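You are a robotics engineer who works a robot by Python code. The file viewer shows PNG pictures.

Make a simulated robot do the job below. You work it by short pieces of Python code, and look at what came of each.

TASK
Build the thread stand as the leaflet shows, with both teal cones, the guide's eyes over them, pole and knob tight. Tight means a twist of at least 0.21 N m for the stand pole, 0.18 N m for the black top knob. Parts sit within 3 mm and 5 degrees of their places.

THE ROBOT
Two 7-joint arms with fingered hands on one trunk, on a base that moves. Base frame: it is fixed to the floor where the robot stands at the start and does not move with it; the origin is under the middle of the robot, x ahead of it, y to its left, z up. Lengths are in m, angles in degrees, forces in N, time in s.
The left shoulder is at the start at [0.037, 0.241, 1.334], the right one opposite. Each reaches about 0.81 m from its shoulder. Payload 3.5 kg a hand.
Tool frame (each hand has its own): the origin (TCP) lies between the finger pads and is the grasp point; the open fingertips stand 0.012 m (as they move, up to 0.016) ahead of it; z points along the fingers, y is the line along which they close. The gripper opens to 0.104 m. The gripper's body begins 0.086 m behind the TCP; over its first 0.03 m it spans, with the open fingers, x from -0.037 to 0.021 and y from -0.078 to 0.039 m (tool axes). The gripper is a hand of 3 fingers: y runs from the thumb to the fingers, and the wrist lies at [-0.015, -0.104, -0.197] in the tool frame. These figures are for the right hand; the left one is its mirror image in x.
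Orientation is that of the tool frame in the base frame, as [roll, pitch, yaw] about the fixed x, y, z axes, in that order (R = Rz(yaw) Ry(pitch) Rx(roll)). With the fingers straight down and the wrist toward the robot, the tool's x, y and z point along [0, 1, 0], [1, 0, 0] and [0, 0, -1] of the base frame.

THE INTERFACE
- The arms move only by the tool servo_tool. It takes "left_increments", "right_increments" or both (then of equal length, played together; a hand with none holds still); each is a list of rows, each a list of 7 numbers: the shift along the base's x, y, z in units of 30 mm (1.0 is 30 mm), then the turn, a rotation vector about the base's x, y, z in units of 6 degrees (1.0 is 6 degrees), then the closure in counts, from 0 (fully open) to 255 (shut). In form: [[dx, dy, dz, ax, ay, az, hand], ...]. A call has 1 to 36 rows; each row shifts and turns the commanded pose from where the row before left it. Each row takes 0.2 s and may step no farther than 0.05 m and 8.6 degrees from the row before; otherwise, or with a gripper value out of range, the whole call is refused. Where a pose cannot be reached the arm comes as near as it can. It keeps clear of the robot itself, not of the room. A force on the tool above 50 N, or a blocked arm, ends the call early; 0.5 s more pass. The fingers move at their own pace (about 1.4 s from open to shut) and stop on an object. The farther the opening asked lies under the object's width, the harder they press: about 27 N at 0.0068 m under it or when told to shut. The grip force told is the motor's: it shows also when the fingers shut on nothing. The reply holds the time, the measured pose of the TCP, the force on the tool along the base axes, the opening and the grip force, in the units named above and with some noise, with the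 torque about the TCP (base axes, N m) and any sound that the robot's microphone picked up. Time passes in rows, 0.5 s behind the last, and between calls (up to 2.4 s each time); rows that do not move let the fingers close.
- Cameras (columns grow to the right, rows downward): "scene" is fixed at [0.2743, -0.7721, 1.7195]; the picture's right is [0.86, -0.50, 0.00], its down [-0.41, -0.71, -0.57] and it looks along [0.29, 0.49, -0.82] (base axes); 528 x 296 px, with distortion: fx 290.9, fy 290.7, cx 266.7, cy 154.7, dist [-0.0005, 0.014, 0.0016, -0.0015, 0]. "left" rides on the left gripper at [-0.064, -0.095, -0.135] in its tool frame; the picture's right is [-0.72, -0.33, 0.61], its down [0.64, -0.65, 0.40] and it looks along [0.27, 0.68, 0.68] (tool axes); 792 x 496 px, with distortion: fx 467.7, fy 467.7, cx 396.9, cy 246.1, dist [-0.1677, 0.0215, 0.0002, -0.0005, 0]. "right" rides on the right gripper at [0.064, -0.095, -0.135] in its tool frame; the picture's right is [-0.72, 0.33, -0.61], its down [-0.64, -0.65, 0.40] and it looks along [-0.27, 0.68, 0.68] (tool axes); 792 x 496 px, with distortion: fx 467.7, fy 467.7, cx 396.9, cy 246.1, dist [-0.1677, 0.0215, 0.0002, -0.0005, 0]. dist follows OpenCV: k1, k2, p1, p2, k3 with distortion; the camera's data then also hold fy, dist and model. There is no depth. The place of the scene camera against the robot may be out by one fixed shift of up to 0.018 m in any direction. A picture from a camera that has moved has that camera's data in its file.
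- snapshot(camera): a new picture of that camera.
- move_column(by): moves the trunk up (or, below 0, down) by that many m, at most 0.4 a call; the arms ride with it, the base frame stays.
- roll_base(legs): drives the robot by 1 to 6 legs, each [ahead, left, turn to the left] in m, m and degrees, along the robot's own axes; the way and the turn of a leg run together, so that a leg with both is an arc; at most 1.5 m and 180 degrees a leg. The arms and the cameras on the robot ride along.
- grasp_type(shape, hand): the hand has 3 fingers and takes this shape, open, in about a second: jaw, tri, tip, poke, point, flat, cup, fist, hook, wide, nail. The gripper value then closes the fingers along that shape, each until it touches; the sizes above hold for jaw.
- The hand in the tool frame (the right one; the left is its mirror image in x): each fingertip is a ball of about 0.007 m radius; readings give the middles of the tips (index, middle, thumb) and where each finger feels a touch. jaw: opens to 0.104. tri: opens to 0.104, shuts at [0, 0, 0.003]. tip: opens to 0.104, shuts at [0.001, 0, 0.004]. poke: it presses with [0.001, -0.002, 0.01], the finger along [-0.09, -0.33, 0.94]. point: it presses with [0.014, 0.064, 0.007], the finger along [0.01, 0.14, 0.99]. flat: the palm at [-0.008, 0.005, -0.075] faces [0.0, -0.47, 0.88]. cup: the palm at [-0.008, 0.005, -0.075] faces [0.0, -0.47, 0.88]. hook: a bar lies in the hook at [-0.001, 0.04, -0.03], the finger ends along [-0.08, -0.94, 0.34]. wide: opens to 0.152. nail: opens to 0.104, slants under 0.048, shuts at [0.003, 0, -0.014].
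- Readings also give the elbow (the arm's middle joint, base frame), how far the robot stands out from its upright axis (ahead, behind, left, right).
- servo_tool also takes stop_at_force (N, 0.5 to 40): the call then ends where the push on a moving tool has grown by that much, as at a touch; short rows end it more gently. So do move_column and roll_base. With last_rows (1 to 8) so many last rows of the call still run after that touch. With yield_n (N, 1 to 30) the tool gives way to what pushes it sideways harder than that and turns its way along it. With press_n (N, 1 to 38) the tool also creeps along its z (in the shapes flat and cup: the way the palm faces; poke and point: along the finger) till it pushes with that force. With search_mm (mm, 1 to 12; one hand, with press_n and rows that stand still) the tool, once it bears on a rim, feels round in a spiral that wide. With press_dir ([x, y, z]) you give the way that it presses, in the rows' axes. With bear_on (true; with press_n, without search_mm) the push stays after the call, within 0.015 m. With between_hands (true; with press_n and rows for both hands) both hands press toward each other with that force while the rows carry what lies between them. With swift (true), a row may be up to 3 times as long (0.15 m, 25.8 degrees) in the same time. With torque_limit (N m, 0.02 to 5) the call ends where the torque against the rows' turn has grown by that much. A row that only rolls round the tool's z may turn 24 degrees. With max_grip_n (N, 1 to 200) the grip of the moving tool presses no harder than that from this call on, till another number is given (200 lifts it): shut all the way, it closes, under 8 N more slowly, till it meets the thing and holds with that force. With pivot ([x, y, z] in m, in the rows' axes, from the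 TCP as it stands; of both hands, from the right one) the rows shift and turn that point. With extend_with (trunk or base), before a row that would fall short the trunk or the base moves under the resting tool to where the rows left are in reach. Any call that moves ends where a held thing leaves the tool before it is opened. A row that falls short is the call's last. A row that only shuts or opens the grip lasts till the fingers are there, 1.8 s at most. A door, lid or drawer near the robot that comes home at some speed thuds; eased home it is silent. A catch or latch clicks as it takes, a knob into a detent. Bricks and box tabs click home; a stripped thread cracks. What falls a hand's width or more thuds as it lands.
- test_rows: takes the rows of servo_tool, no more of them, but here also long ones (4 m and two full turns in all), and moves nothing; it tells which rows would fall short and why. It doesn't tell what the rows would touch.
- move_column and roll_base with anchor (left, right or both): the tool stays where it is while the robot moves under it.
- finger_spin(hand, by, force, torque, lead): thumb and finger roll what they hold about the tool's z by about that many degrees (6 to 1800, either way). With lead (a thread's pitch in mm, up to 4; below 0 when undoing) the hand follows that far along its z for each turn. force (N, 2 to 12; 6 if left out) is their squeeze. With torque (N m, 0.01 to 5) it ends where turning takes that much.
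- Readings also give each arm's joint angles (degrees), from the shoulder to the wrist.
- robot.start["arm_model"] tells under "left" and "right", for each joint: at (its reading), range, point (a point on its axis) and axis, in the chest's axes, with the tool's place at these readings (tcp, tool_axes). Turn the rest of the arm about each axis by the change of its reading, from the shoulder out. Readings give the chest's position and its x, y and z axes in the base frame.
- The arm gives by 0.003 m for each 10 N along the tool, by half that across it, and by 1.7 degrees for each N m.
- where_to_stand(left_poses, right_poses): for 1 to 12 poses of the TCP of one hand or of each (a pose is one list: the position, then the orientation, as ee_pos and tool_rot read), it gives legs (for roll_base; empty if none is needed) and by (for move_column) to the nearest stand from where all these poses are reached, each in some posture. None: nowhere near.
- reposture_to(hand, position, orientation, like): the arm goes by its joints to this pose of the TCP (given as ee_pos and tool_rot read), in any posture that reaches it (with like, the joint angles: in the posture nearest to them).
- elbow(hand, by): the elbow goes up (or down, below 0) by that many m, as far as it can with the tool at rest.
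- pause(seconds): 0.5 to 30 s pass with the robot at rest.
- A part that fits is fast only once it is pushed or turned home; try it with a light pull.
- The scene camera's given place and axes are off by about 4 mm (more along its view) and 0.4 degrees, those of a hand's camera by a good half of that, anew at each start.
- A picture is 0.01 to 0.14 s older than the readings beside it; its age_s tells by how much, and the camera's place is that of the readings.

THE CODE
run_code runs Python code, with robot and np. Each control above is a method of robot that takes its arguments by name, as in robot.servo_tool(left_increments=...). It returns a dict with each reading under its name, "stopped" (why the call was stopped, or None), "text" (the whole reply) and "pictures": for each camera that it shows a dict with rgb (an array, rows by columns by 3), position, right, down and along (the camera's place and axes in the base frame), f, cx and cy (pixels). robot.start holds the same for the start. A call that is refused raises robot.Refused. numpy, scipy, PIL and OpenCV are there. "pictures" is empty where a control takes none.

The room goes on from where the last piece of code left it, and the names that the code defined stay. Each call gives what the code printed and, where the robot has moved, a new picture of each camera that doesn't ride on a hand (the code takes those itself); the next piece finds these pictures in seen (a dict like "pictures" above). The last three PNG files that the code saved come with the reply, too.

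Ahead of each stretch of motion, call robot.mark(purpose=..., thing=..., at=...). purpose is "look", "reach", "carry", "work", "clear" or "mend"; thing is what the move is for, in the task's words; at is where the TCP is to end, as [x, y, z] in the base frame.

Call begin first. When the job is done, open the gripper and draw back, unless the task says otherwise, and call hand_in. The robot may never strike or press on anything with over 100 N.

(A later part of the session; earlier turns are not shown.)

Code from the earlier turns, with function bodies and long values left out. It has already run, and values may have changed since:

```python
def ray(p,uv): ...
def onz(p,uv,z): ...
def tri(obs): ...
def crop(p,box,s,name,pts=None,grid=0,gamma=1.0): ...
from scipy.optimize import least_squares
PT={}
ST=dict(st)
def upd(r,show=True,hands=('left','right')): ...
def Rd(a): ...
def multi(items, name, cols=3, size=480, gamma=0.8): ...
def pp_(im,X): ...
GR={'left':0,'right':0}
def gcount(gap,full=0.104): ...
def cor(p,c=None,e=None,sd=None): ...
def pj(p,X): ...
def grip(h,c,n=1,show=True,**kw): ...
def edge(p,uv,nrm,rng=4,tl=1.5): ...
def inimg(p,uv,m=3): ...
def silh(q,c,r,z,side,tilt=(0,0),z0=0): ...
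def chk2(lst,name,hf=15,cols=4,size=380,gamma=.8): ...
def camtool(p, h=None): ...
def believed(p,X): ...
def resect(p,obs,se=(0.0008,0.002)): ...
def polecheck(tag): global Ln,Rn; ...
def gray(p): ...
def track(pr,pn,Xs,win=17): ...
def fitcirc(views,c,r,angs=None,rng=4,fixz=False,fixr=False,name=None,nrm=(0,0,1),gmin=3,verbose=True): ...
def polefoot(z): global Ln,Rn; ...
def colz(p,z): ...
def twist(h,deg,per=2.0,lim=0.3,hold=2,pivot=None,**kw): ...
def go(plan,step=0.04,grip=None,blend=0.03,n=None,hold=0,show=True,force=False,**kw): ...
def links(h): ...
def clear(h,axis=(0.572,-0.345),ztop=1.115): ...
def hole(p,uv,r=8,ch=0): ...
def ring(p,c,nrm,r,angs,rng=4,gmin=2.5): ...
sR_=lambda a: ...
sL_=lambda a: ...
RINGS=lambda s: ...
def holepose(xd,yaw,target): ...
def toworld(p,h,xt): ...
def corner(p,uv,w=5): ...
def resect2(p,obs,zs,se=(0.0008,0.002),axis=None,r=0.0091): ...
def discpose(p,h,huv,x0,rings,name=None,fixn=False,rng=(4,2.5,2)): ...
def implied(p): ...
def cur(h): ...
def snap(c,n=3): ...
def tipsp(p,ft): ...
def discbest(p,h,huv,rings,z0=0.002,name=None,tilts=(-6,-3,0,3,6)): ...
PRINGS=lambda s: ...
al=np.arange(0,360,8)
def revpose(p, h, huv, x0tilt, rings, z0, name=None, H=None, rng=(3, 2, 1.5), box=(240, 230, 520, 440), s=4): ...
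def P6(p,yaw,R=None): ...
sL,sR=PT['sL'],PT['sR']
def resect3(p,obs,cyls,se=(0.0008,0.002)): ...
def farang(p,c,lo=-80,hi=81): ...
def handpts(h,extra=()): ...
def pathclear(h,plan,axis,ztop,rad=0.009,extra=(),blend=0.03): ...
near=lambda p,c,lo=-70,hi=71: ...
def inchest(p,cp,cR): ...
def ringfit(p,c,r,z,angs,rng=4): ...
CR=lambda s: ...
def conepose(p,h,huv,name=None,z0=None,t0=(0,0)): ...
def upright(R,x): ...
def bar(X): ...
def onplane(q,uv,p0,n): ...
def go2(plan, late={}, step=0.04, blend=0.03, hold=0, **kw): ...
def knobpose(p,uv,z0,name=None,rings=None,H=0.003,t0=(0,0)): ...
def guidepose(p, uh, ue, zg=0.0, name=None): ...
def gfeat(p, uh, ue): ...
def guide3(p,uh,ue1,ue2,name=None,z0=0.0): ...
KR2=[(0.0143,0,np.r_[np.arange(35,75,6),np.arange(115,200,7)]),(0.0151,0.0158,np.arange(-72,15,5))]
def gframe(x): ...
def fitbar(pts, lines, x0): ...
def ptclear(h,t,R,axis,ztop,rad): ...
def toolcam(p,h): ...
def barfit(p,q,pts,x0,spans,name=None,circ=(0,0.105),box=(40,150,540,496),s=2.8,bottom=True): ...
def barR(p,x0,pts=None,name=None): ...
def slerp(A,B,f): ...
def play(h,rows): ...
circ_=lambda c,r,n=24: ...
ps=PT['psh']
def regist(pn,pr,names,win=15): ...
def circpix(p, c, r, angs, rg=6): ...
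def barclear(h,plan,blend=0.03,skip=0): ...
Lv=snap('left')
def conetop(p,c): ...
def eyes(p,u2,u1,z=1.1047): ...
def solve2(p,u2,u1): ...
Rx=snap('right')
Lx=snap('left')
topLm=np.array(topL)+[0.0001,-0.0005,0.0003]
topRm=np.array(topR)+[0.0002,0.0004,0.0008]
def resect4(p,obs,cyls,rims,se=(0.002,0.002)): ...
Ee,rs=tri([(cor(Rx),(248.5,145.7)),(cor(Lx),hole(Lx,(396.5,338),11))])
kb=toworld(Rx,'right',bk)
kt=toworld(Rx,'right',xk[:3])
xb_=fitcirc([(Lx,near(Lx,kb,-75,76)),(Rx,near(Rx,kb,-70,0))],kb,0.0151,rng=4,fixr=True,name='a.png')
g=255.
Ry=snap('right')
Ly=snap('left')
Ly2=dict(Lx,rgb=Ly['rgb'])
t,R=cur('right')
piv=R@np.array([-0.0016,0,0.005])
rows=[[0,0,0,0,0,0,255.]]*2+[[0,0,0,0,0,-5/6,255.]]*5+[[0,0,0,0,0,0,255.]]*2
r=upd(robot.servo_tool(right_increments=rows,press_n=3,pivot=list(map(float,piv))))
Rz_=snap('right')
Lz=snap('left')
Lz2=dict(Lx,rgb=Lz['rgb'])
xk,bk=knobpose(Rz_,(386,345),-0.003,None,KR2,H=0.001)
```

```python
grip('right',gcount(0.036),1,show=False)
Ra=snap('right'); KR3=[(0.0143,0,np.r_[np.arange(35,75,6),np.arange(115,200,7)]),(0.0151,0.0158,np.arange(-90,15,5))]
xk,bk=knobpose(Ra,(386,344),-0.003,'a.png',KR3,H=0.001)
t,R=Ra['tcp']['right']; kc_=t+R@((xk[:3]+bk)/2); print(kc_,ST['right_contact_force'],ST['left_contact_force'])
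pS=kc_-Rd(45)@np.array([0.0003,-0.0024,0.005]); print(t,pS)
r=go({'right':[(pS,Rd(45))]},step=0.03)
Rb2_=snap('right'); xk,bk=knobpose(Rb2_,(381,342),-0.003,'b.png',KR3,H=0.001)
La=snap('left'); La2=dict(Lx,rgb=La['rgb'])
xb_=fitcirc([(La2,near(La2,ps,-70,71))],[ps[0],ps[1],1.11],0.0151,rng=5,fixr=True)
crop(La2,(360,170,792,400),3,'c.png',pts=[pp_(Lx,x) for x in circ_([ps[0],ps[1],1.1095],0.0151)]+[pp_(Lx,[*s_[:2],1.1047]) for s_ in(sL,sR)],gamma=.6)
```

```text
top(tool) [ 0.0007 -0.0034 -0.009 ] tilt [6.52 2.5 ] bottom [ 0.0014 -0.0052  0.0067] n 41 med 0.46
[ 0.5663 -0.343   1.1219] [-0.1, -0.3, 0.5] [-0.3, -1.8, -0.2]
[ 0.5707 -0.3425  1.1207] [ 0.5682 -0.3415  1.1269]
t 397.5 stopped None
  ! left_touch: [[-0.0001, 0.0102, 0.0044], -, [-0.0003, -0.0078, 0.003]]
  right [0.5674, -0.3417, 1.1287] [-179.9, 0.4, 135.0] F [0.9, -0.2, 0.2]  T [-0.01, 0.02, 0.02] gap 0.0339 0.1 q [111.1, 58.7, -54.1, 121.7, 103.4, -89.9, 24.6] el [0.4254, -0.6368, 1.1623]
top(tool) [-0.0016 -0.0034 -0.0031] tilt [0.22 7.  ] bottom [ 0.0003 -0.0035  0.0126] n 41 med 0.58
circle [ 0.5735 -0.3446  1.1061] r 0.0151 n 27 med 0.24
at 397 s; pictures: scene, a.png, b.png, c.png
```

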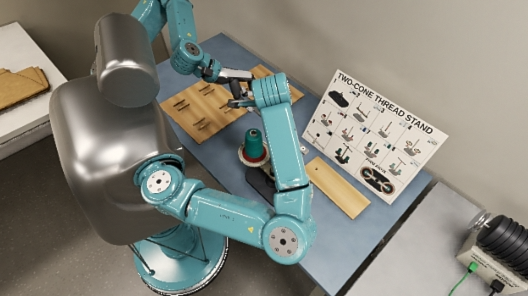

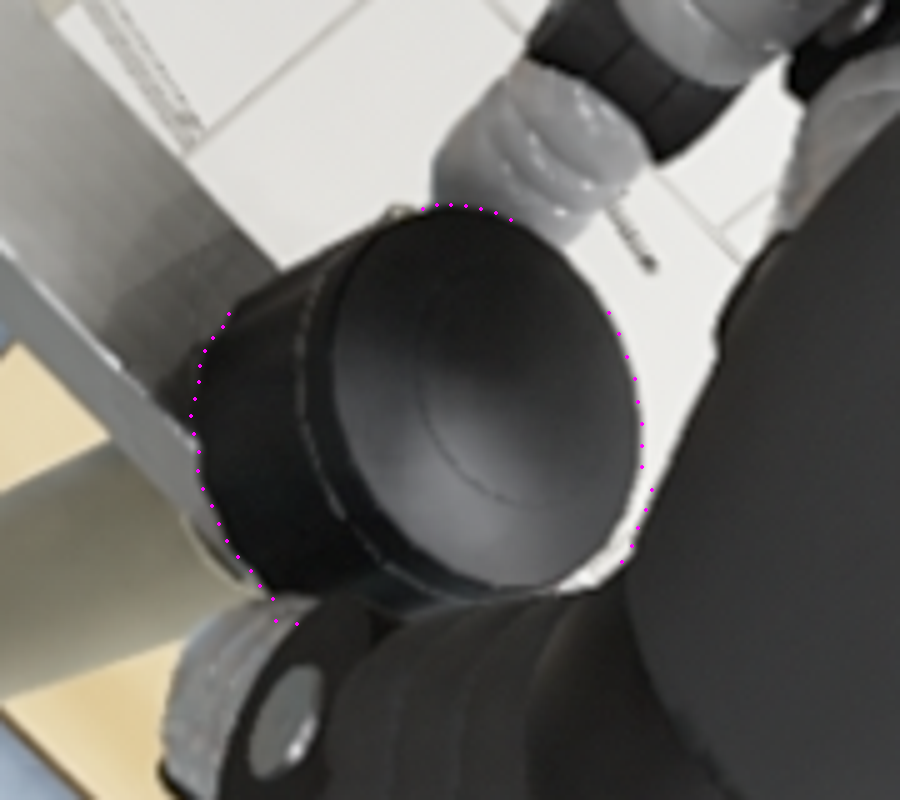

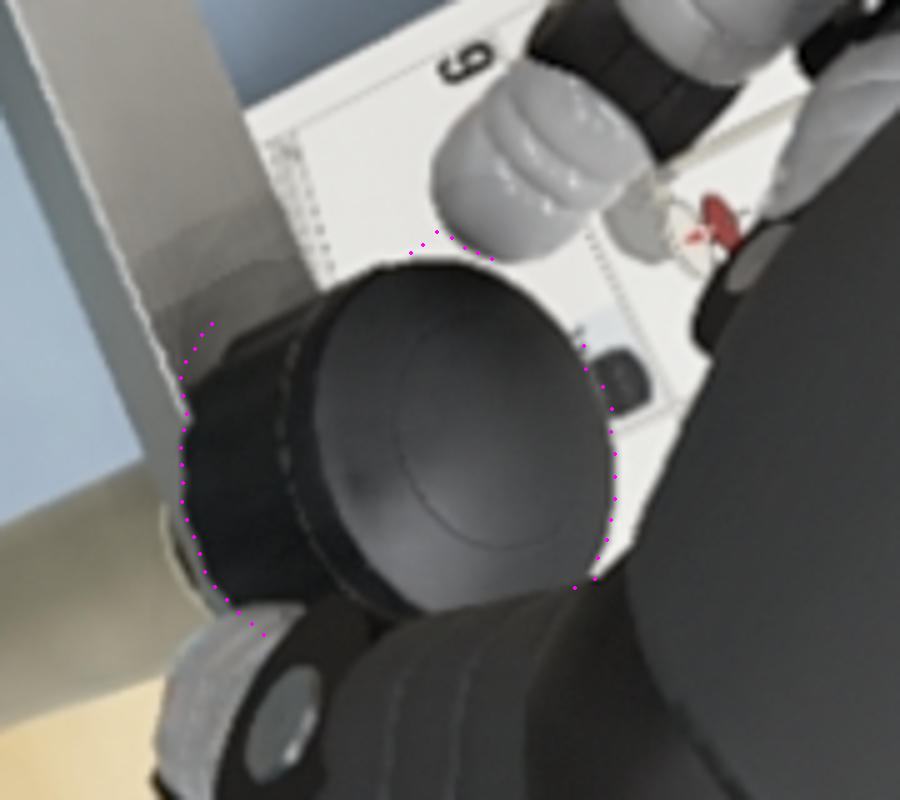

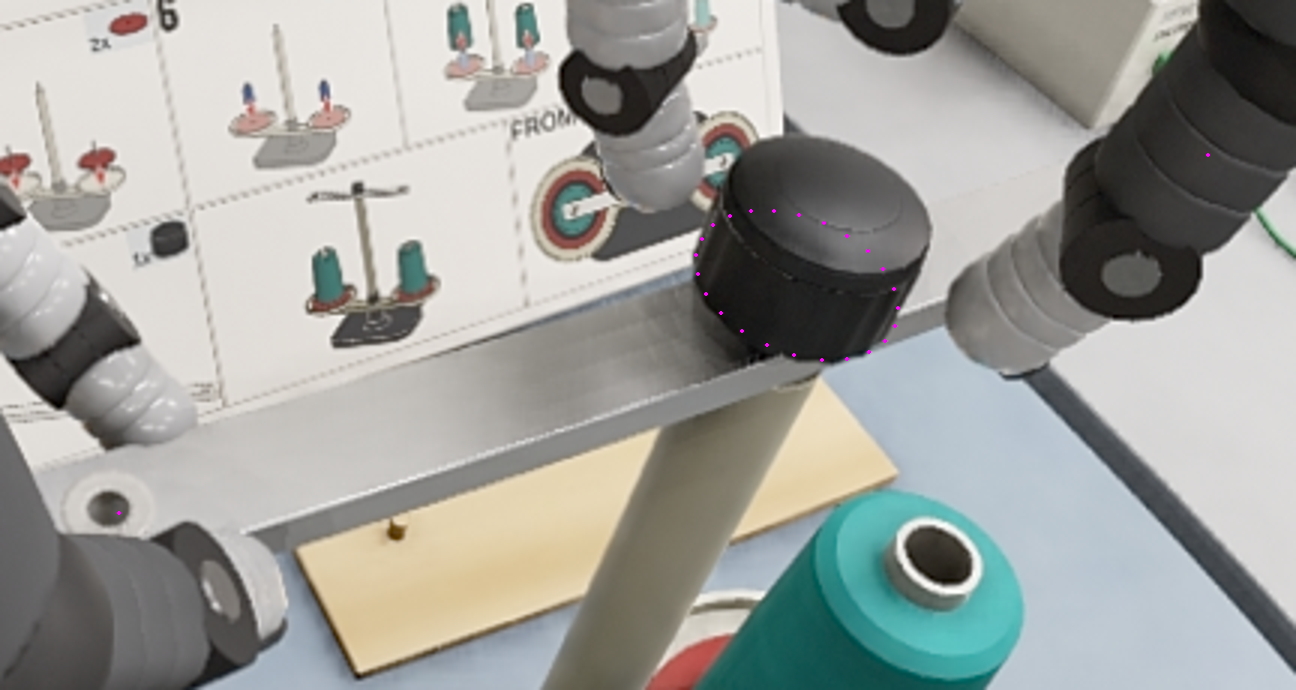

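```python
LM=['C2','UL',sL,topLm,topRm,[ps[0],ps[1],0.865]]
track(Lv,La,LM,win=17)
def knobz(p,z0,name=None):
    # knob on the pole's axis: fit x, y and height from the rim of the top and the near rim of the bottom
    q=cor(p); x=np.array([ps[0],ps[1],z0]); F=[(0.0143,0.0158,a) for a in farang(p,ps,-80,81)]+[(0.0151,0,a) for a in near(p,ps,20,76)]
    for rg in(4,2.5,2):
        E=[]
        for r,hh,a in F:
            a=np.radians(a); d=np.array([r*np.cos(a),r*np.sin(a),hh]); uv=pj(q,x+d); tn=pj(q,x+d+1e-4*np.array([-np.sin(a),np.cos(a),0]))-uv; tn/=np.linalg.norm(tn); n_=np.array([-tn[1],tn[0]])
            e,g=edge(p,uv,n_,rg,tl=1)
            if g>3: E.append((d,n_,e))
        s=least_squares(lambda y:np.r_[[(pj(q,y+d)-e)@n_ for d,n_,e in E],(y[:2]-ps[:2])/0.0002],x,x_scale=.001,loss='soft_l1',f_scale=.4); x=s.x
    print('knob bottom',x,'gap mm %.1f'%((x[2]-1.1045)*1000),'n',len(E),'med %.2f'%np.median(np.abs(s.fun[:-2])))
    if name: crop(p,(570,190,700,310),6,name,pts=np.array([e[2] for e in E]),gamma=.6)
    return x
kz=knobz(La,1.109,'a.png')
def knobtool(p,uv,z0,name=None):
    q=toolcam(p,'right'); t,R=p['tcp']['right']; v=ray(q,uv)[0]; o=q['position']; x=o+v*(z0-o[2])/v[2]
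    F=[(0.0143,0,a) for a in np.r_[np.arange(35,75,5),np.arange(120,180,5)]]+[(0.0151,0.0158,a) for a in np.arange(-80,-5,5)]
    for rg in(3,2,2):
        E=[]
        for r,hh,a in F:
            a=np.radians(a); d=np.array([r*np.cos(a),r*np.sin(a),hh]); uv=pj(q,x+d); tn=pj(q,x+d+1e-4*np.array([-np.sin(a),np.cos(a),0]))-uv; tn/=np.linalg.norm(tn); n_=np.array([-tn[1],tn[0]])
            e,g=edge(p,uv,n_,rg,tl=1)
            if g>3: E.append((d,n_,e))
        s=least_squares(lambda y:np.r_[[(pj(q,y+d)-e)@n_ for d,n_,e in E],(y[2]-z0)/0.0005],x,x_scale=.001,loss='soft_l1',f_scale=.4); x=s.x
    print('knob top (tool)',x,'n',len(E),'med %.2f'%np.median(np.abs(s.fun[:-1])))
    if name: crop(p,(290,270,470,420),5,name,pts=np.array([e[2] for e in E]),gamma=.6)
    return x
x_a=knobtool(Ra,(387,339),-0.0038,'b.png')
ta,Ra_=Ra['tcp']['right']; tb,Rb__=Rb2_['tcp']['right']; print('predicted',Rb__.T@(ta+Ra_@x_a-tb),tb)
x_b=knobtool(Rb2_,(382,349),0.0022,'c.png')
```

```text
track [[1.2000000476837158, 0.4000000059604645], [2.200000047683716, 0.800000011920929], [2.0999999046325684, 0.30000001192092896], [1.899999976158142, 0.20000000298023224], [1.100000023841858, 0.8999999761581421], [2.299999952316284, 1.2999999523162842]] [5.9 5.8 3.8 4.3 3.3 3.4]
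resect [-0.1  0.5 -0.4] [ 0.09 -0.1  -0.  ] [ 0.3 -0.1  0.  -0.  -0.   0.1  0.1  0.4  0.3  0.3 -0.9 -0.8]
knob bottom [ 0.5716 -0.3433  1.1096] gap mm 5.1 n 45 med 0.15
knob top (tool) [-0.0001 -0.0014 -0.0051] n 35 med 0.15
predicted [-0.0022 -0.0017  0.002 ] [ 0.5691 -0.3403  1.1278]
knob top (tool) [-0.0033 -0.0014  0.0015] n 35 med 0.23
at 397 s; pictures: a.png, b.png, c.png
```

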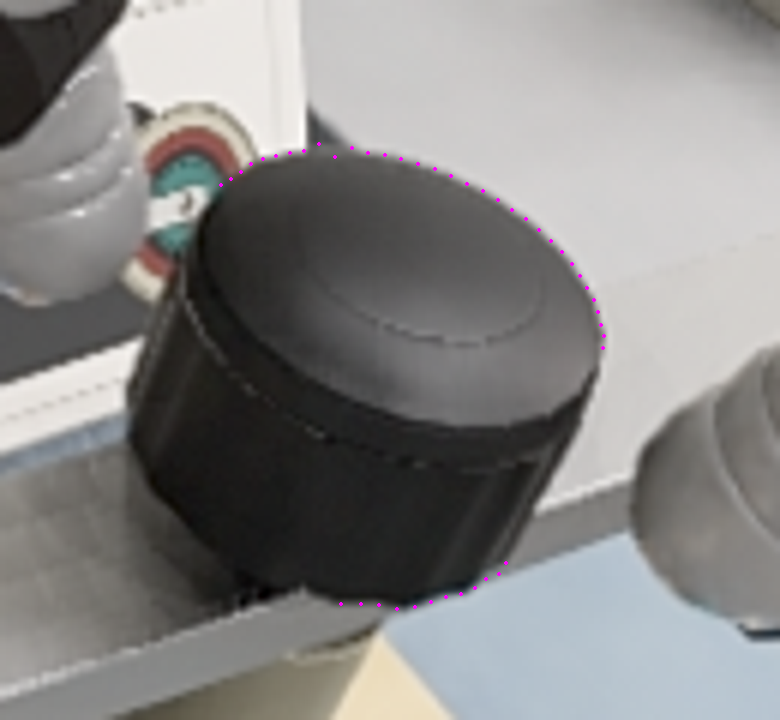

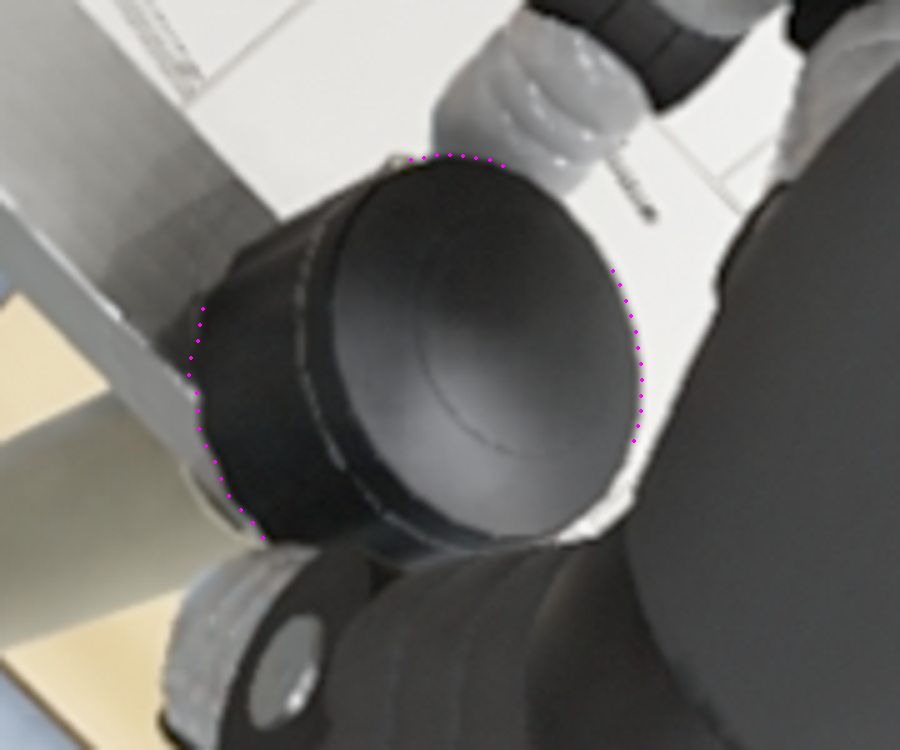

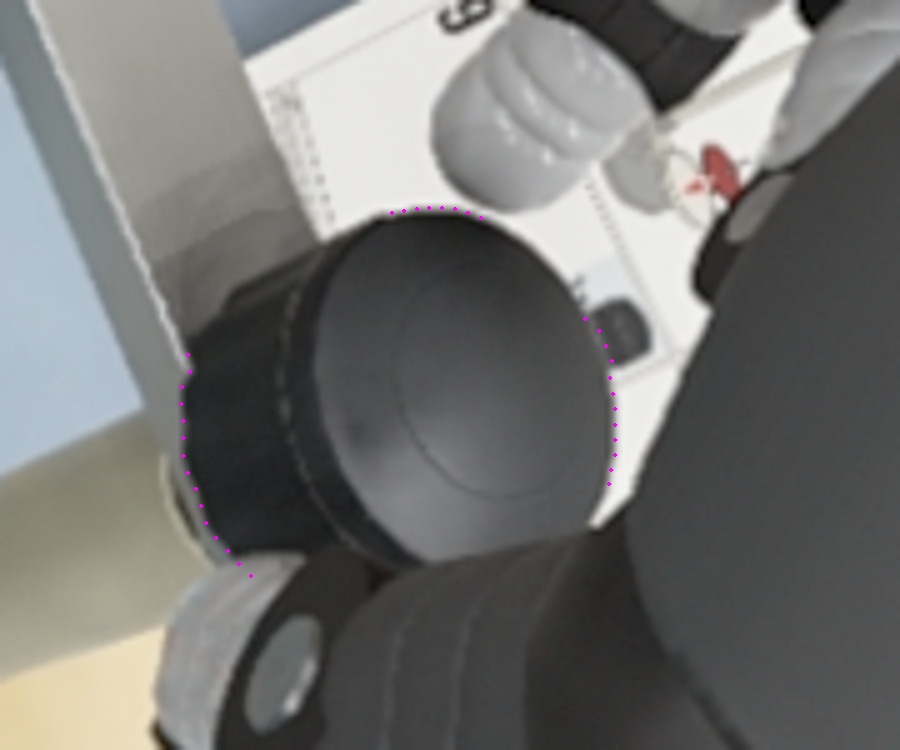

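```python
print(cur('right')); print(cur('left')); print(GR)
```

```text
(array([ 0.5691, -0.3403,  1.1278]), array([[-0.7082,  0.706 ,  0.0031],
       [ 0.706 ,  0.7082, -0.0011],
       [-0.003 ,  0.0014, -1.    ]]))
(array([ 0.554 , -0.2483,  1.1034]), array([[-0.1397,  0.9833,  0.1166],
       [ 0.7521,  0.182 , -0.6335],
       [-0.6441, -0.0008, -0.7649]]))
{'left': 255, 'right': 166.73076923076923}
at 397 s; pictures: none, as the robot has not moved
```

```python
p0=snap('right'); x=knobtool(p0,(381,342),0.0017)
t,R=cur('right')
tgt=t+R@np.array([x[0]-0.0003,x[1]+0.0024,0.0047]); print(t,tgt)
```

```text
knob top (tool) [-0.0032 -0.0014  0.0013] n 35 med 0.14
[ 0.5691 -0.3403  1.1278] [ 0.5723 -0.3421  1.1231]
at 397 s; pictures: none, as the robot has not moved
```

```python
robot.mark(purpose='reach',thing='black top knob',at=list(map(float,tgt)))
d=tgt-t
r=upd(robot.servo_tool(right_increments=[[d[0]/.03/2,d[1]/.03/2,d[2]/.03/2,0,0,0,GR['right']]]*2+[[0,0,0,0,0,0,GR['right']]]))
p1=snap('right'); x=knobtool(p1,(372,333),-0.003,'k1.png')
La=snap('left'); track(Lv,La,LM,win=17); knobz(La,1.1096,'k2.png')
```

```text
t 398.1 stopped None
  ! left_touch: [[0.0002, 0.0097, 0.0037], -, [-0.0001, -0.0087, 0.0021]]
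  left [0.5544, -0.2476, 1.104] [180.0, 40.1, 100.5] F [0.4, -0.7, 0.5]  T [-0.02, -0.04, -0.01] gap 0.0164 8.5 q [135.7, 14.7, -89.1, 126.1, 68.7, -73.3, 145.8] el [0.4881, 0.1447, 1.2837]
  right [0.5722, -0.3428, 1.123] [180.0, 0.3, 134.9] F [0.7, -0.4, -0.1]  T [-0.01, 0.01, 0.0] gap 0.0339 0.0 q [110.2, 59.2, -54.3, 121.8, 102.9, -89.3, 24.0] el [0.4215, -0.6382, 1.1604]
knob top (tool) [ 0.0042 -0.0021 -0.0031] n 17 med 0.69
track [[1.2999999523162842, 0.4000000059604645], [2.299999952316284, 0.800000011920929], [2.200000047683716, 0.30000001192092896], [2.0999999046325684, 0.30000001192092896], [1.100000023841858, 0.8999999761581421], [2.0999999046325684, 1.2999999523162842]] [5.9 5.5 3.6 3.8 3.3 3.3]
resect [-0.1  0.6 -0.3] [ 0.08 -0.1  -0.  ] [ 0.3 -0.   0.  -0.  -0.1  0.1  0.1  0.3  0.2  0.3 -0.6 -0.8]
knob bottom [ 0.5716 -0.3433  1.1096] gap mm 5.1 n 45 med 0.14
at 398 s; pictures: scene, k1.png, k2.png
```

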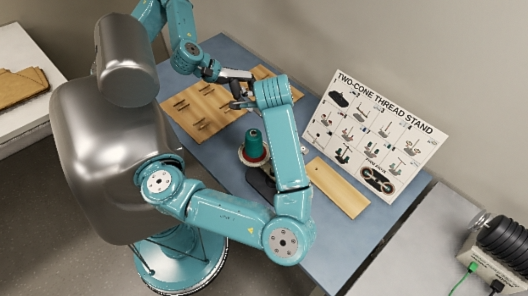

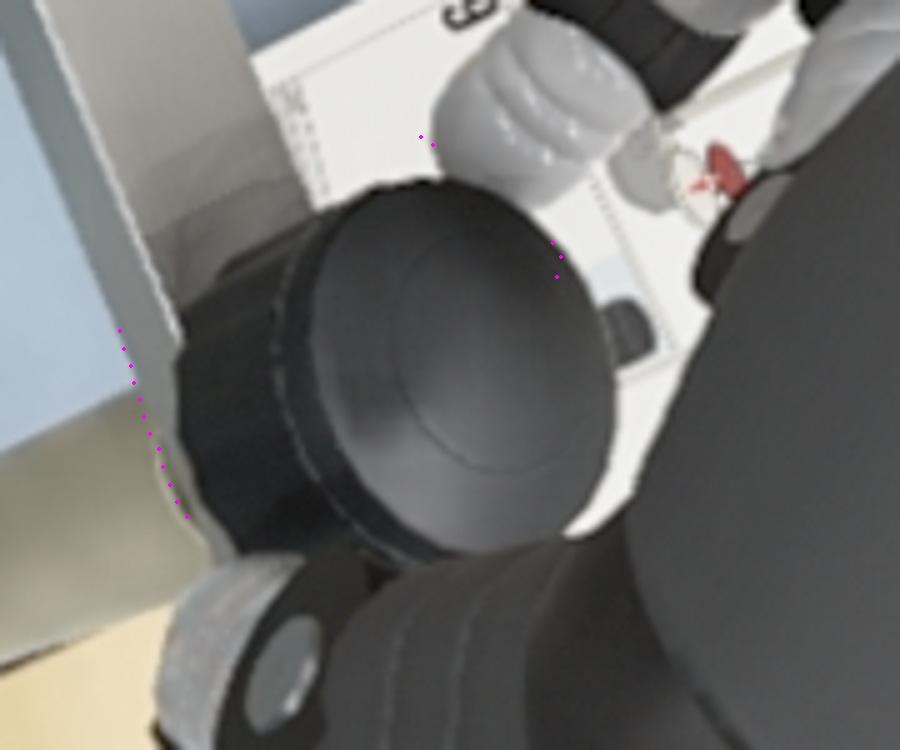

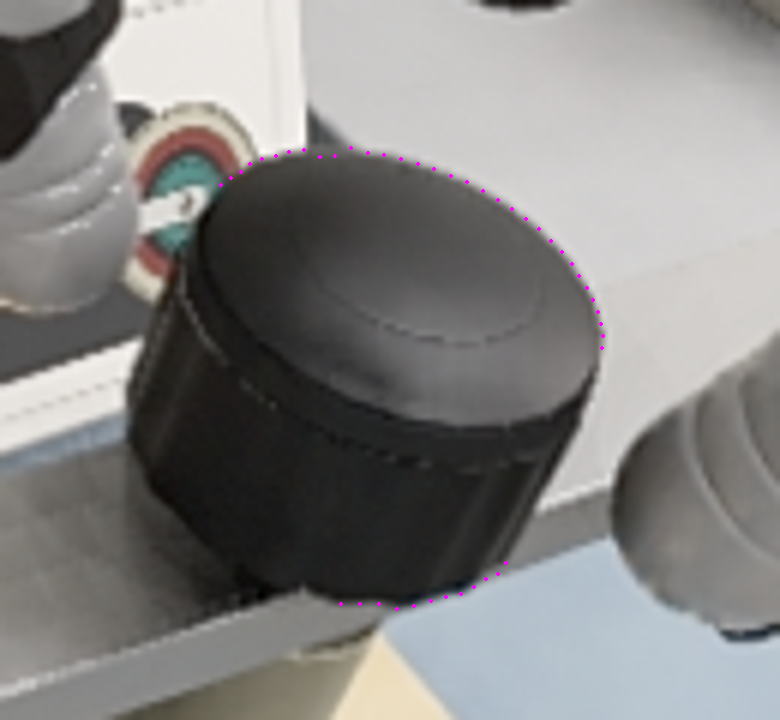

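```python
x=knobtool(p1,(381,343),-0.003,'k1.png')
print(cur('right')[0], [ (k,ST[k]) for k in ST if 'right' in k and ('tip' in k)])
```

```text
knob top (tool) [-0.0002 -0.0025 -0.0029] n 35 med 0.19
[ 0.5721 -0.3425  1.1225] [('right_fingertips', [[0.0003, 0.0258, 0.0039], [-0.0077, -0.0045, -0.0471], [0.0, -0.0262, 0.0039]])]
at 398 s; pictures: k1.png
```

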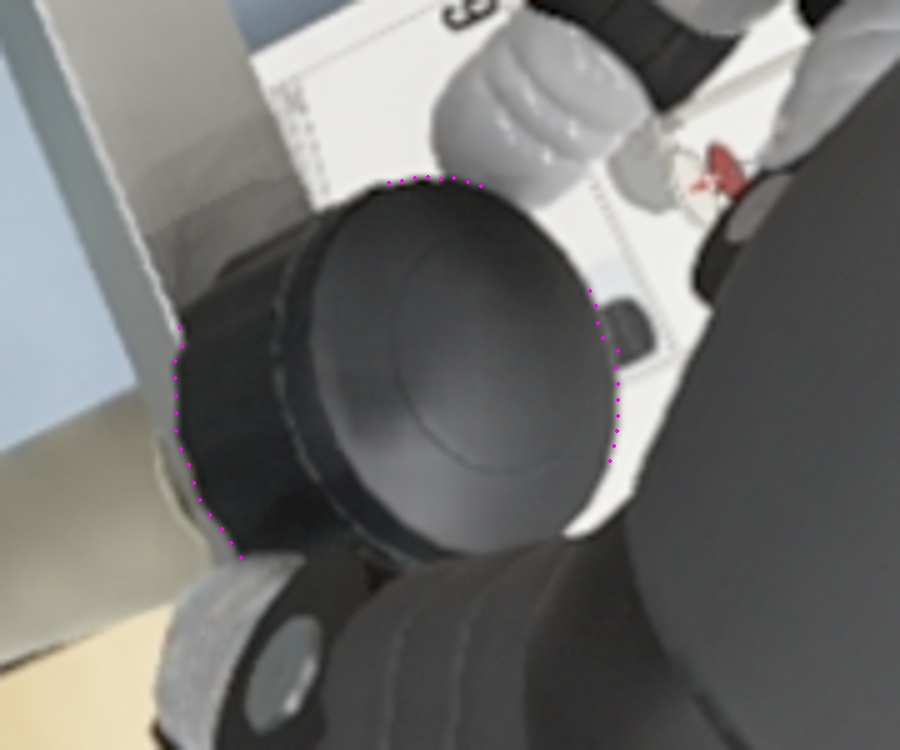

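```python
robot.mark(purpose='work',thing='black top knob',at=[0.5721,-0.3425,1.1215])
r=upd(robot.finger_spin(hand='right',by=360,lead=1.0,force=7,torque=0.08))
print(r['text'][:600])
La=snap('left'); track(Lv,La,LM,win=17); kz=knobz(La,1.1088,'k2.png')
p1=snap('right'); x=knobtool(p1,(381,343),-0.003,'k1.png')
```

```text
t 420.9 stopped None
  ! left_touch: [[-0.001, 0.0091, 0.0029], -, [-0.0005, -0.008, 0.0031]]
  left [0.5543, -0.2472, 1.104] [-179.9, 40.1, 100.5] F [0.6, 0.9, 0.7] [0.37, -1.32, 0.1] T [-0.01, 0.02, 0.01] gap 0.016 7.9 q [135.7, 14.8, -89.1, 126.1, 68.7, -73.3, 145.7] el [0.4881, 0.1447, 1.2837]
  right [0.5722, -0.3431, 1.1227] [-179.9, 0.4, 134.9] F [-1.0, 0.3, -0.9] [0.26, 0.55, 0.16] T [0.02, -0.02, 0.01] gap 0.0282 0.1 q [110.1, 59.3, -54.3, 121.9, 102.7, -89.2, 23.9] el [0.422, -0.6361, 1.1588]
t: 420.9
left_ee_pos: [0.5543, -0.2472, 1.104]
left_tool_rot: [-179.9, 40.1, 100.5]
left_contact_force: [0.6, 0.9, 0.7]
left_mean force: [0.37, -1.32, 0.1]
left_ft_torque: [-0.01, 0.02, 0.01]
left_finger_gap: 0.016
left_grasp_force: 7.9
left_shape: tip
left_fingertips: [[-0.0012, 0.015, 0.0024], [0.0096, -0.0017, -0.0595], [-0.0006, -0.0147, 0.003]]
left_touch: [[-0.001, 0.0091, 0.0029], -, [-0.0005, -0.008, 0.0031]]
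left_joint angles: [135.7, 14.8, -89.1, 126.1, 68.7, -73.3, 145.7]
left_elbow: [0.4881, 0.1447, 1.2837]
right_ee_pos: [0.5722, -0.3431, 1.1227]
right_tool_rot: [-179.9, 0.4, 134.9
track [[1.100000023841858, 0.4000000059604645], [2.0999999046325684, 0.699999988079071], [2.0, 0.4000000059604645], [2.0, 0.5], [1.100000023841858, 1.0], [2.5999999046325684, 1.399999976158142]] [5.1 3.  2.9 3.3 3.8 3.3]
resect [ 0.   0.5 -0.4] [ 0.09 -0.09 -0.02] [ 0.4  0.   0.1  0.   0.1  0.3  0.1  0.2  0.3  0.3 -1.1 -0.8]
knob bottom [ 0.5716 -0.3432  1.1082] gap mm 3.7 n 45 med 0.18
knob top (tool) [ 0.0001 -0.0029 -0.003 ] n 35 med 0.27
at 421 s; pictures: scene, k2.png, k1.png
```

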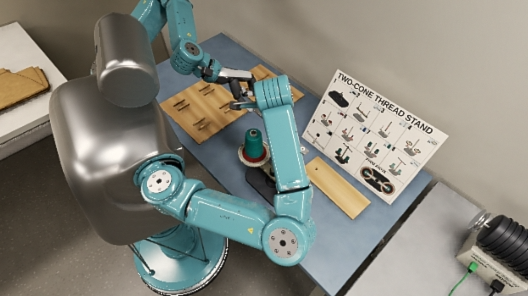

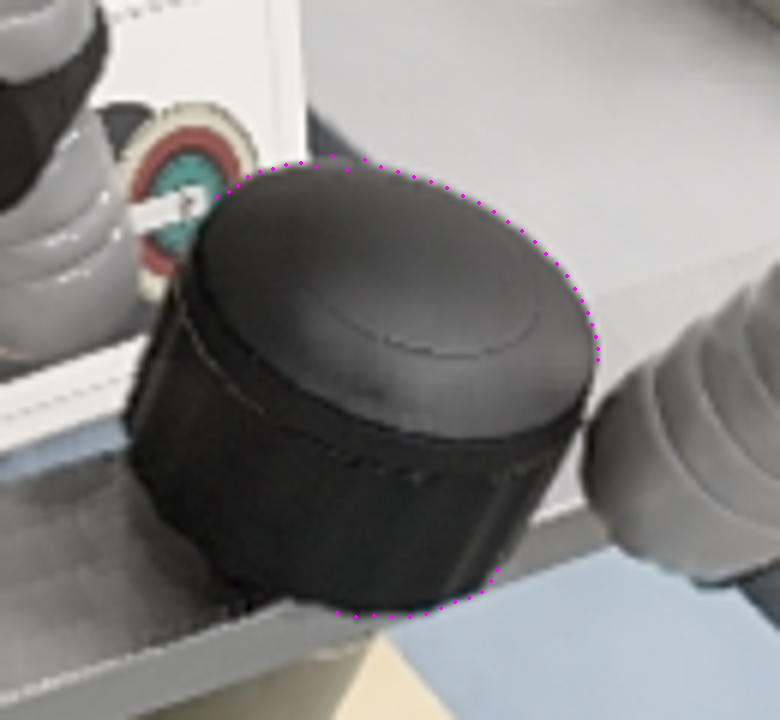

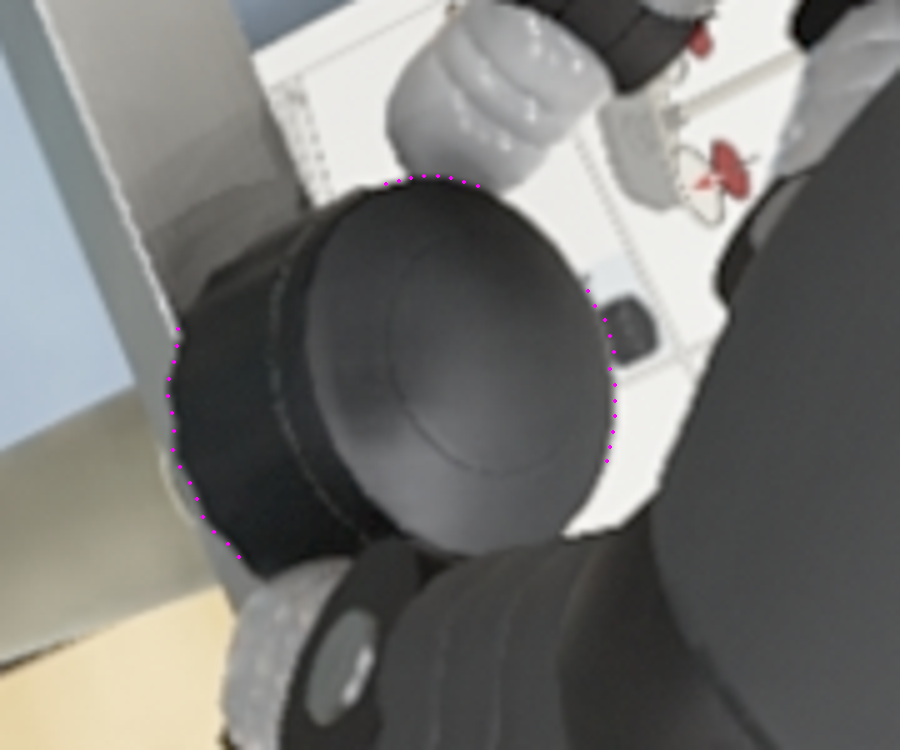

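```python
print(r['text'][600:])
a,b=eyes(La,(396.5,339),(763,222))
from PIL import Image
Image.fromarray(La['rgb']).resize((1584,992),Image.LANCZOS).save('L.png')
```

```text
]
right_contact_force: [-1.0, 0.3, -0.9]
right_mean force: [0.26, 0.55, 0.16]
right_ft_torque: [0.02, -0.02, 0.01]
right_finger_gap: 0.0282
right_grasp_force: 0.1
right_shape: tip
right_fingertips: [[0.0076, 0.0219, 0.004], [-0.0076, -0.0038, -0.0512], [-0.0068, -0.0235, 0.0028]]
right_joint angles: [110.1, 59.3, -54.3, 121.9, 102.7, -89.2, 23.9]
right_elbow: [0.422, -0.6361, 1.1588]
trunk travel left (down, up): [-0.215, 0.539]
robot x, y, heading: [0.1511, -0.153, 0.7]
stands out: [0.465, 0.24, 0.35, 0.561]
chest position: [0.2238, -0.1546, 1.1226]
chest axes: [[0.9785, 0.0166, -0.2055], [-0.0169, 0.9999, 0.0], [0.2055, 0.0035, 0.9787]]
fingers rolled: 361.0
strokes: 10
left eye off [1.1 0.3] right eye off [ 4.1 -1.7] len 0.2124 heading 11.38
Traceback (most recent call last):
  File "code186", line 4, in <module>
    Image.fromarray(La['rgb']).resize((1584,992),Image.LANCZOS).save('L.png')
    ~~~~~~~~~~~~~~~^^^^^^^^^^^
TypeError: Cannot handle this data type: (1, 1, 3), <f8
at 421 s; pictures: none, as the robot has not moved
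```

```python
def sv(p,name,s=2):
    Image.fromarray(np.clip(p['rgb'],0,255).astype(np.uint8)).resize((p['rgb'].shape[1]*s,p['rgb'].shape[0]*s),Image.LANCZOS).save(name)
sv(La,'L.png'); sv(p1,'R.png')
```

```text
at 421 s; pictures: L.png, R.png
```

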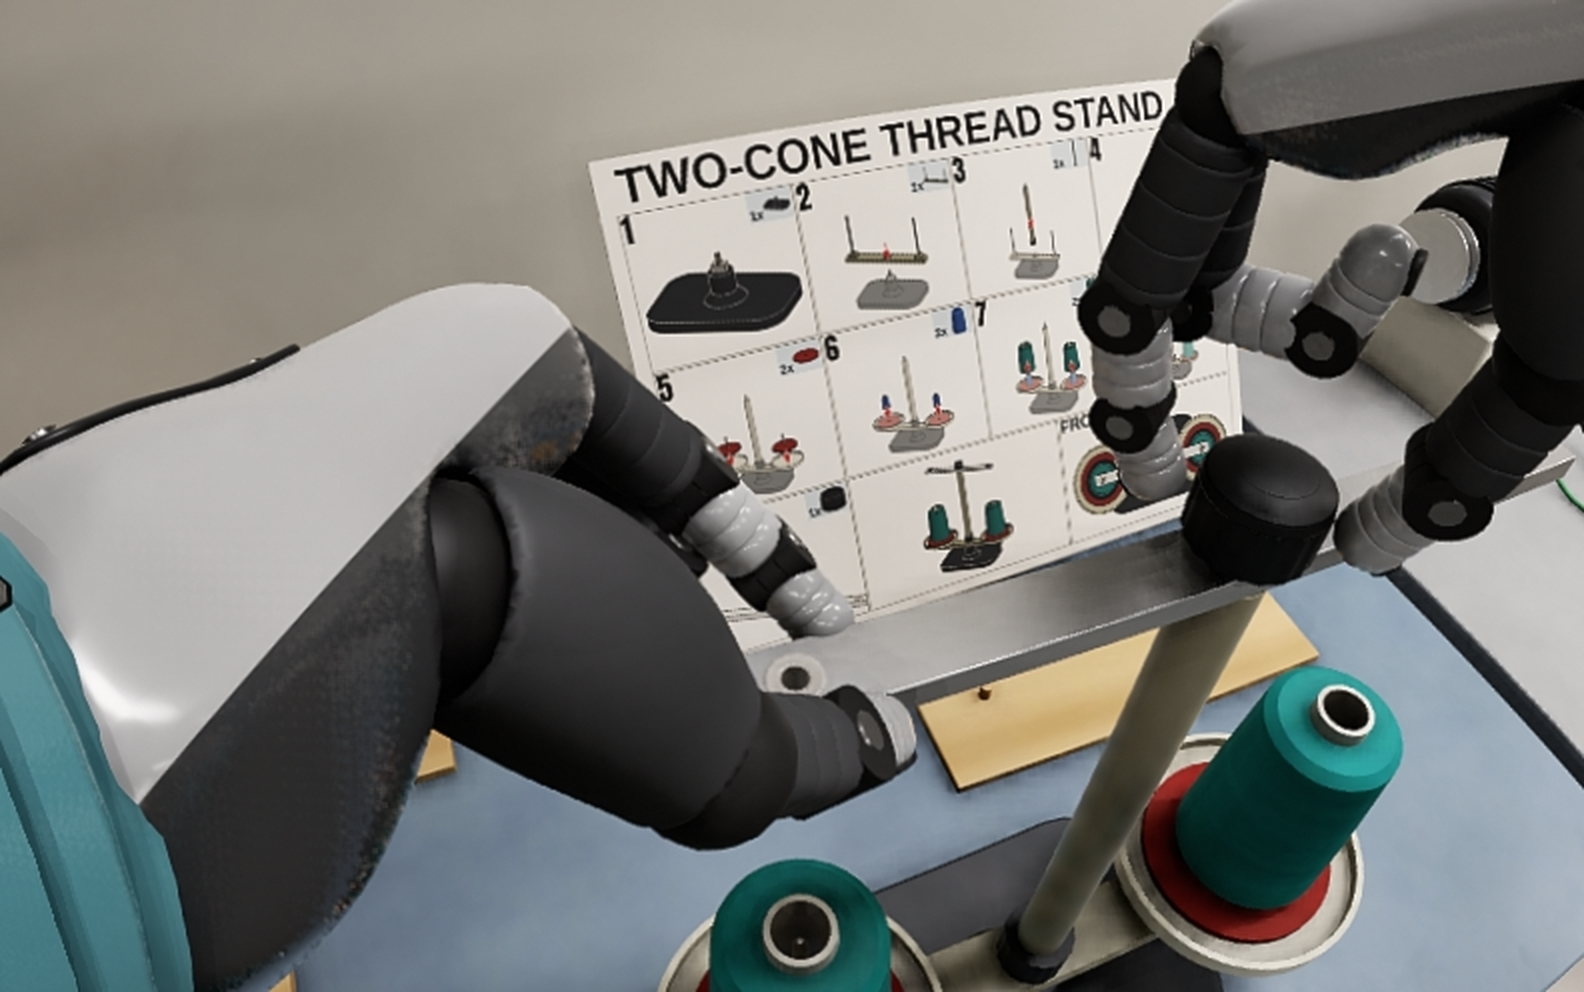

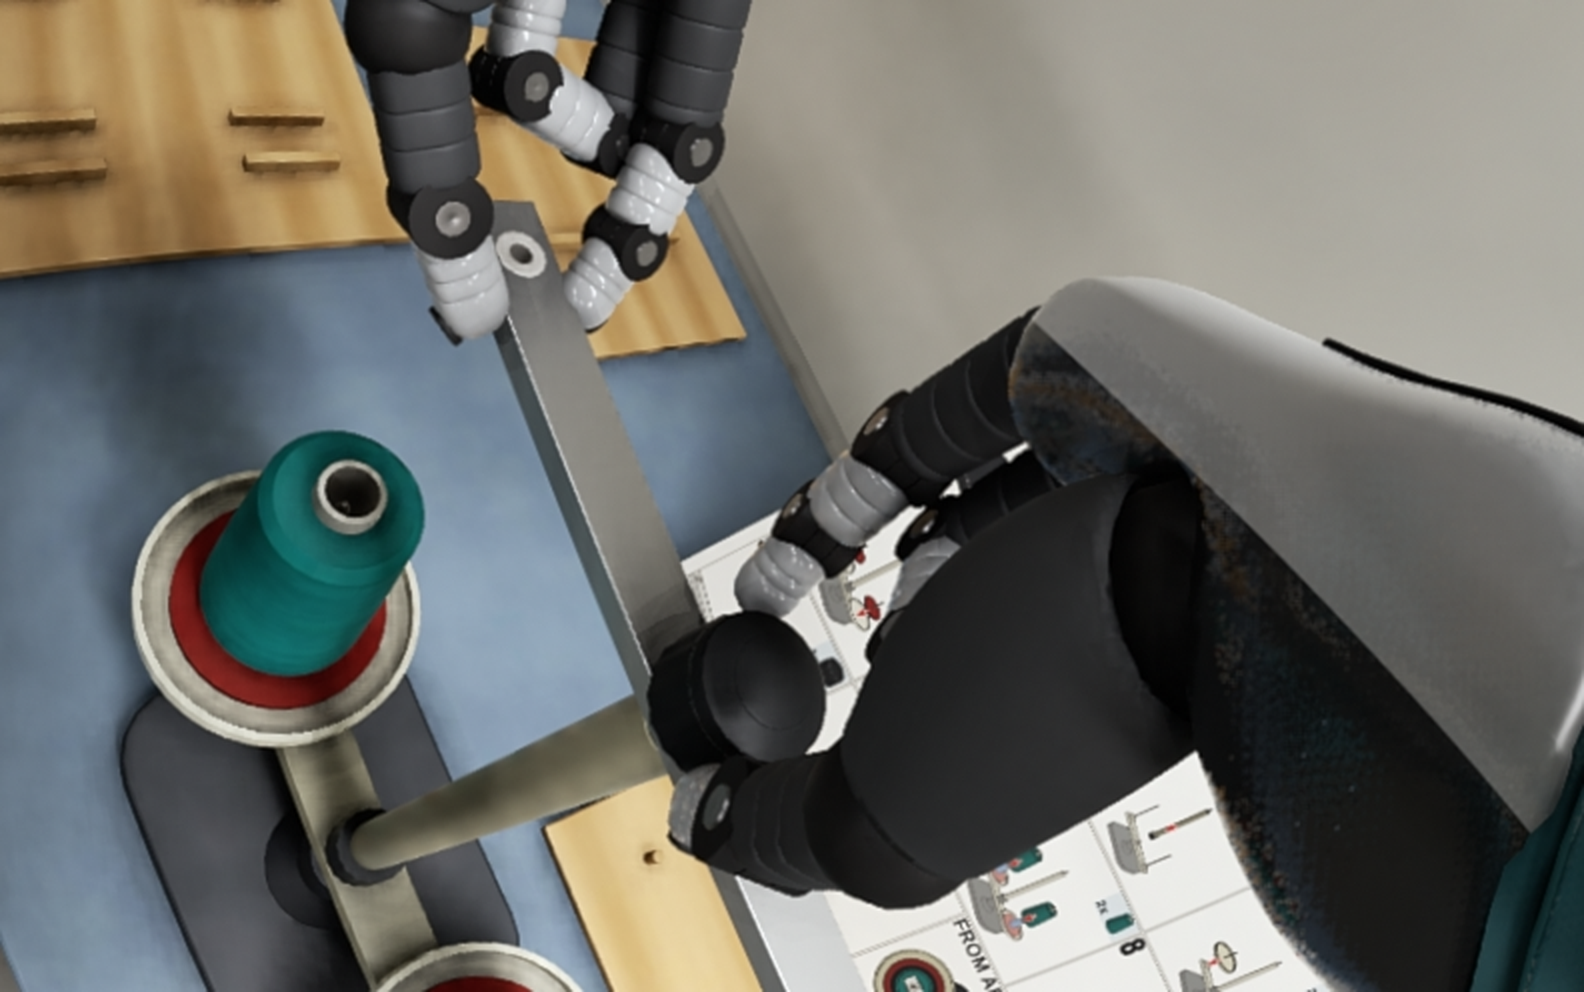

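```python
def linefit(p,a,b,z,rg=3,n=25,corr=True):
    a=np.array(a,float); b=np.array(b,float); t=(b-a)/np.linalg.norm(b-a); n_=np.array([-t[1],t[0]])
    E=[]
    for k in np.linspace(0,1,n):
        e,g=edge(p,a+(b-a)*k,n_,rg,tl=1)
        if g>2: E.append(e)
    E=np.array(E); q=cor(p) if corr else p
    X=np.array([onz(q,e,z) for e in E])[:,:2]
    keep=np.ones(len(X),bool)
    for _ in range(3):
        c=X[keep].mean(0); u,s,vt=np.linalg.svd(X[keep]-c); d=vt[0]; res=(X-c)@np.array([-d[1],d[0]])
        keep=np.abs(res)<max(2.5*np.median(np.abs(res)),1e-4)
    if d[1]<0: d=-d
    return np.degrees(np.arctan2(-d[0],d[1])),c,d,E[keep],res[keep].std()
out=[]
for a,b,z in [((250,176),(318,340),1.0965),((290,168),(340,280),1.1045),((142,378),(184,488),0.85),((179,372),(188,398),0.85),((204,440),(215,467),0.85)]:
    h,c,d,E,sd=linefit(p1,a,b,z,corr=False); print(round(h,2),c,len(E),sd); out.append(E)
crop(p1,(100,80,420,496),3,'k1.png',pts=np.vstack(out),gamma=.9)
e=fitcirc([(p1,al)],onz(cor(p1),(260.5,127),1.1047),0.0027,rng=2.5,fixz=True,verbose=False)[:3]
ct=onz(cor(p1),(176,247),0.976); kt=toworld(p1,'right',x) if False else None
print(e,ct)
```

```text
10.62 [ 0.5536 -0.3036] 23 3.855300854272765e-05
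10.52 [ 0.5684 -0.2895] 21 3.401652456660815e-05
9.28 [ 0.5533 -0.3489] 25 0.0010619187077873975
10.57 [ 0.5766 -0.3121] 20 4.008962508977368e-05
11.56 [ 0.5881 -0.3722] 21 3.9582031143685465e-05
[ 0.5525 -0.242   1.1047] [ 0.5521 -0.243   0.976 ]
at 421 s; pictures: k1.png
```

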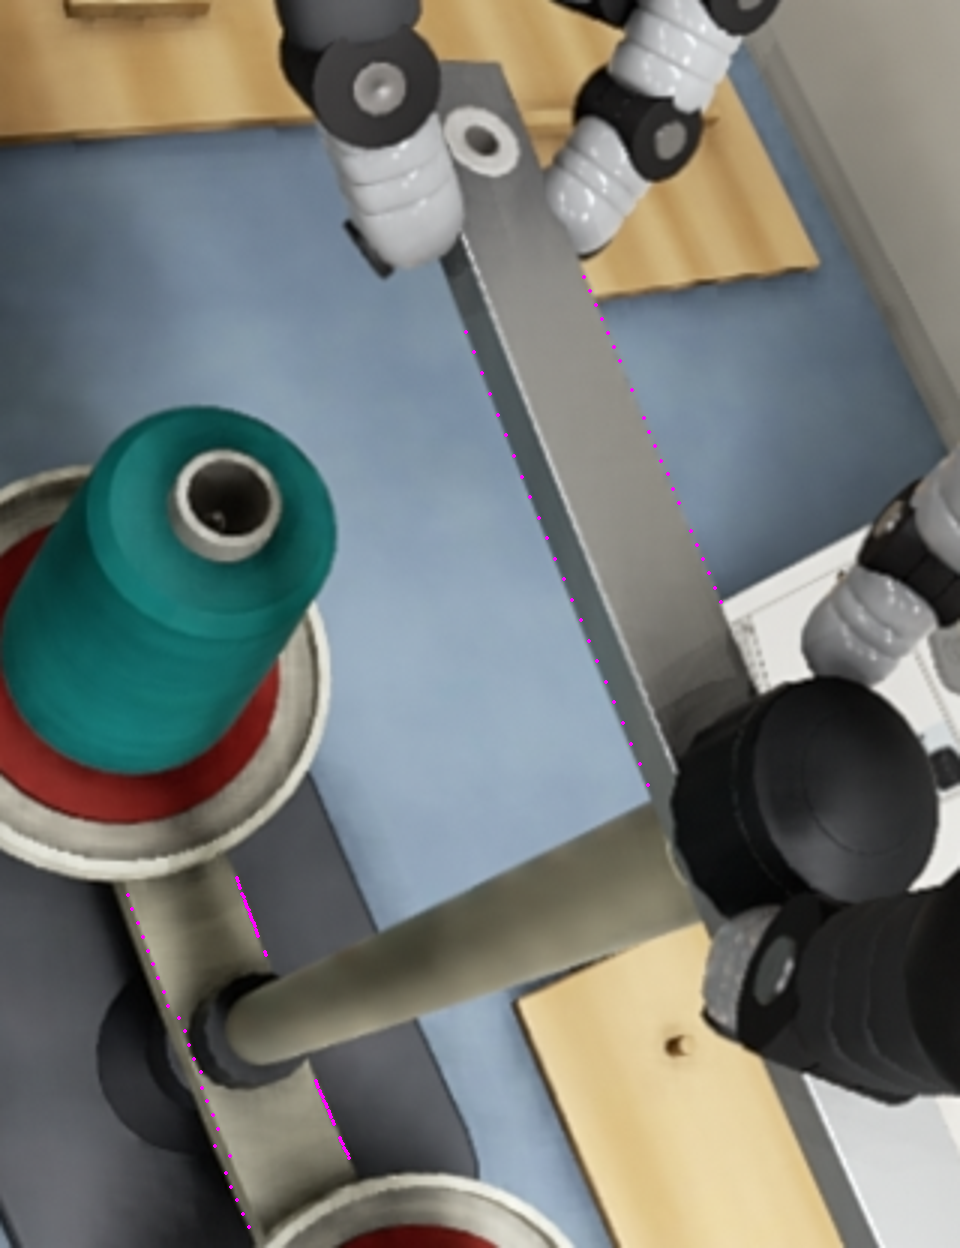

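```python
robot.mark(purpose='work',thing='black top knob',at=[0.5721,-0.3428,1.119])
r=upd(robot.finger_spin(hand='right',by=1080,lead=1.4,force=7,torque=0.08))
print(r['text'][-300:])
La=snap('left'); track(Lv,La,LM,win=17); kz=knobz(La,1.105,'k2.png')
p1=snap('right'); x=knobtool(p1,(381,343),-0.003,'k1.png')
```

```text
t 459.2 stopped the twist at the wrist rose to the torque asked for
  ! left_touch: [[0.0002, 0.01, 0.0039], -, [-0.0007, -0.0082, 0.003]]
  left [0.5543, -0.2473, 1.1044] [180.0, 40.1, 100.5] F [-0.2, -0.3, 1.2] [0.12, 0.05, 0.05] T [0.0, -0.01, 0.02] gap 0.0131 7.9 q [135.7, 14.8, -89.0, 126.1, 68.7, -73.3, 145.7] el [0.4881, 0.1447, 1.2837]
  right [0.5708, -0.3431, 1.1194] [180.0, -0.1, 135.0] F [-0.1, -0.5, 0.7] [-1.2, -0.93, 0.26] T [0.0, 0.0, 0.01] gap 0.0332 0.1 q [109.5, 59.5, -54.4, 122.2, 102.7, -88.8, 23.8] el [0.4206, -0.6389, 1.1577]
 heading: [0.1511, -0.153, 0.7]
stands out: [0.465, 0.24, 0.35, 0.562]
chest position: [0.2237, -0.1547, 1.1226]
chest axes: [[0.9785, 0.0166, -0.2055], [-0.0169, 0.9999, 0.0001], [0.2055, 0.0034, 0.9787]]
fingers rolled: 744.0
strokes: 18
stopped: the twist at the wrist rose to the torque asked for
track [[1.2999999523162842, 0.4000000059604645], [2.299999952316284, 0.699999988079071], [2.0999999046325684, 0.30000001192092896], [2.200000047683716, 0.5], [1.100000023841858, 0.8999999761581421], [2.200000047683716, 1.2000000476837158]] [5.7 5.8 2.7 3.5 4.  3.7]
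resect [-0.   0.6 -0.3] [ 0.09 -0.09 -0.01] [ 0.3 -0.   0.   0.   0.   0.2 -0.   0.1  0.3  0.3 -0.8 -0.8]
knob bottom [ 0.5716 -0.3431  1.1056] gap mm 1.1 n 45 med 0.22
knob top (tool) [-0.0001 -0.0025 -0.0031] n 35 med 0.24
at 459 s; pictures: scene, k2.png, k1.png
```

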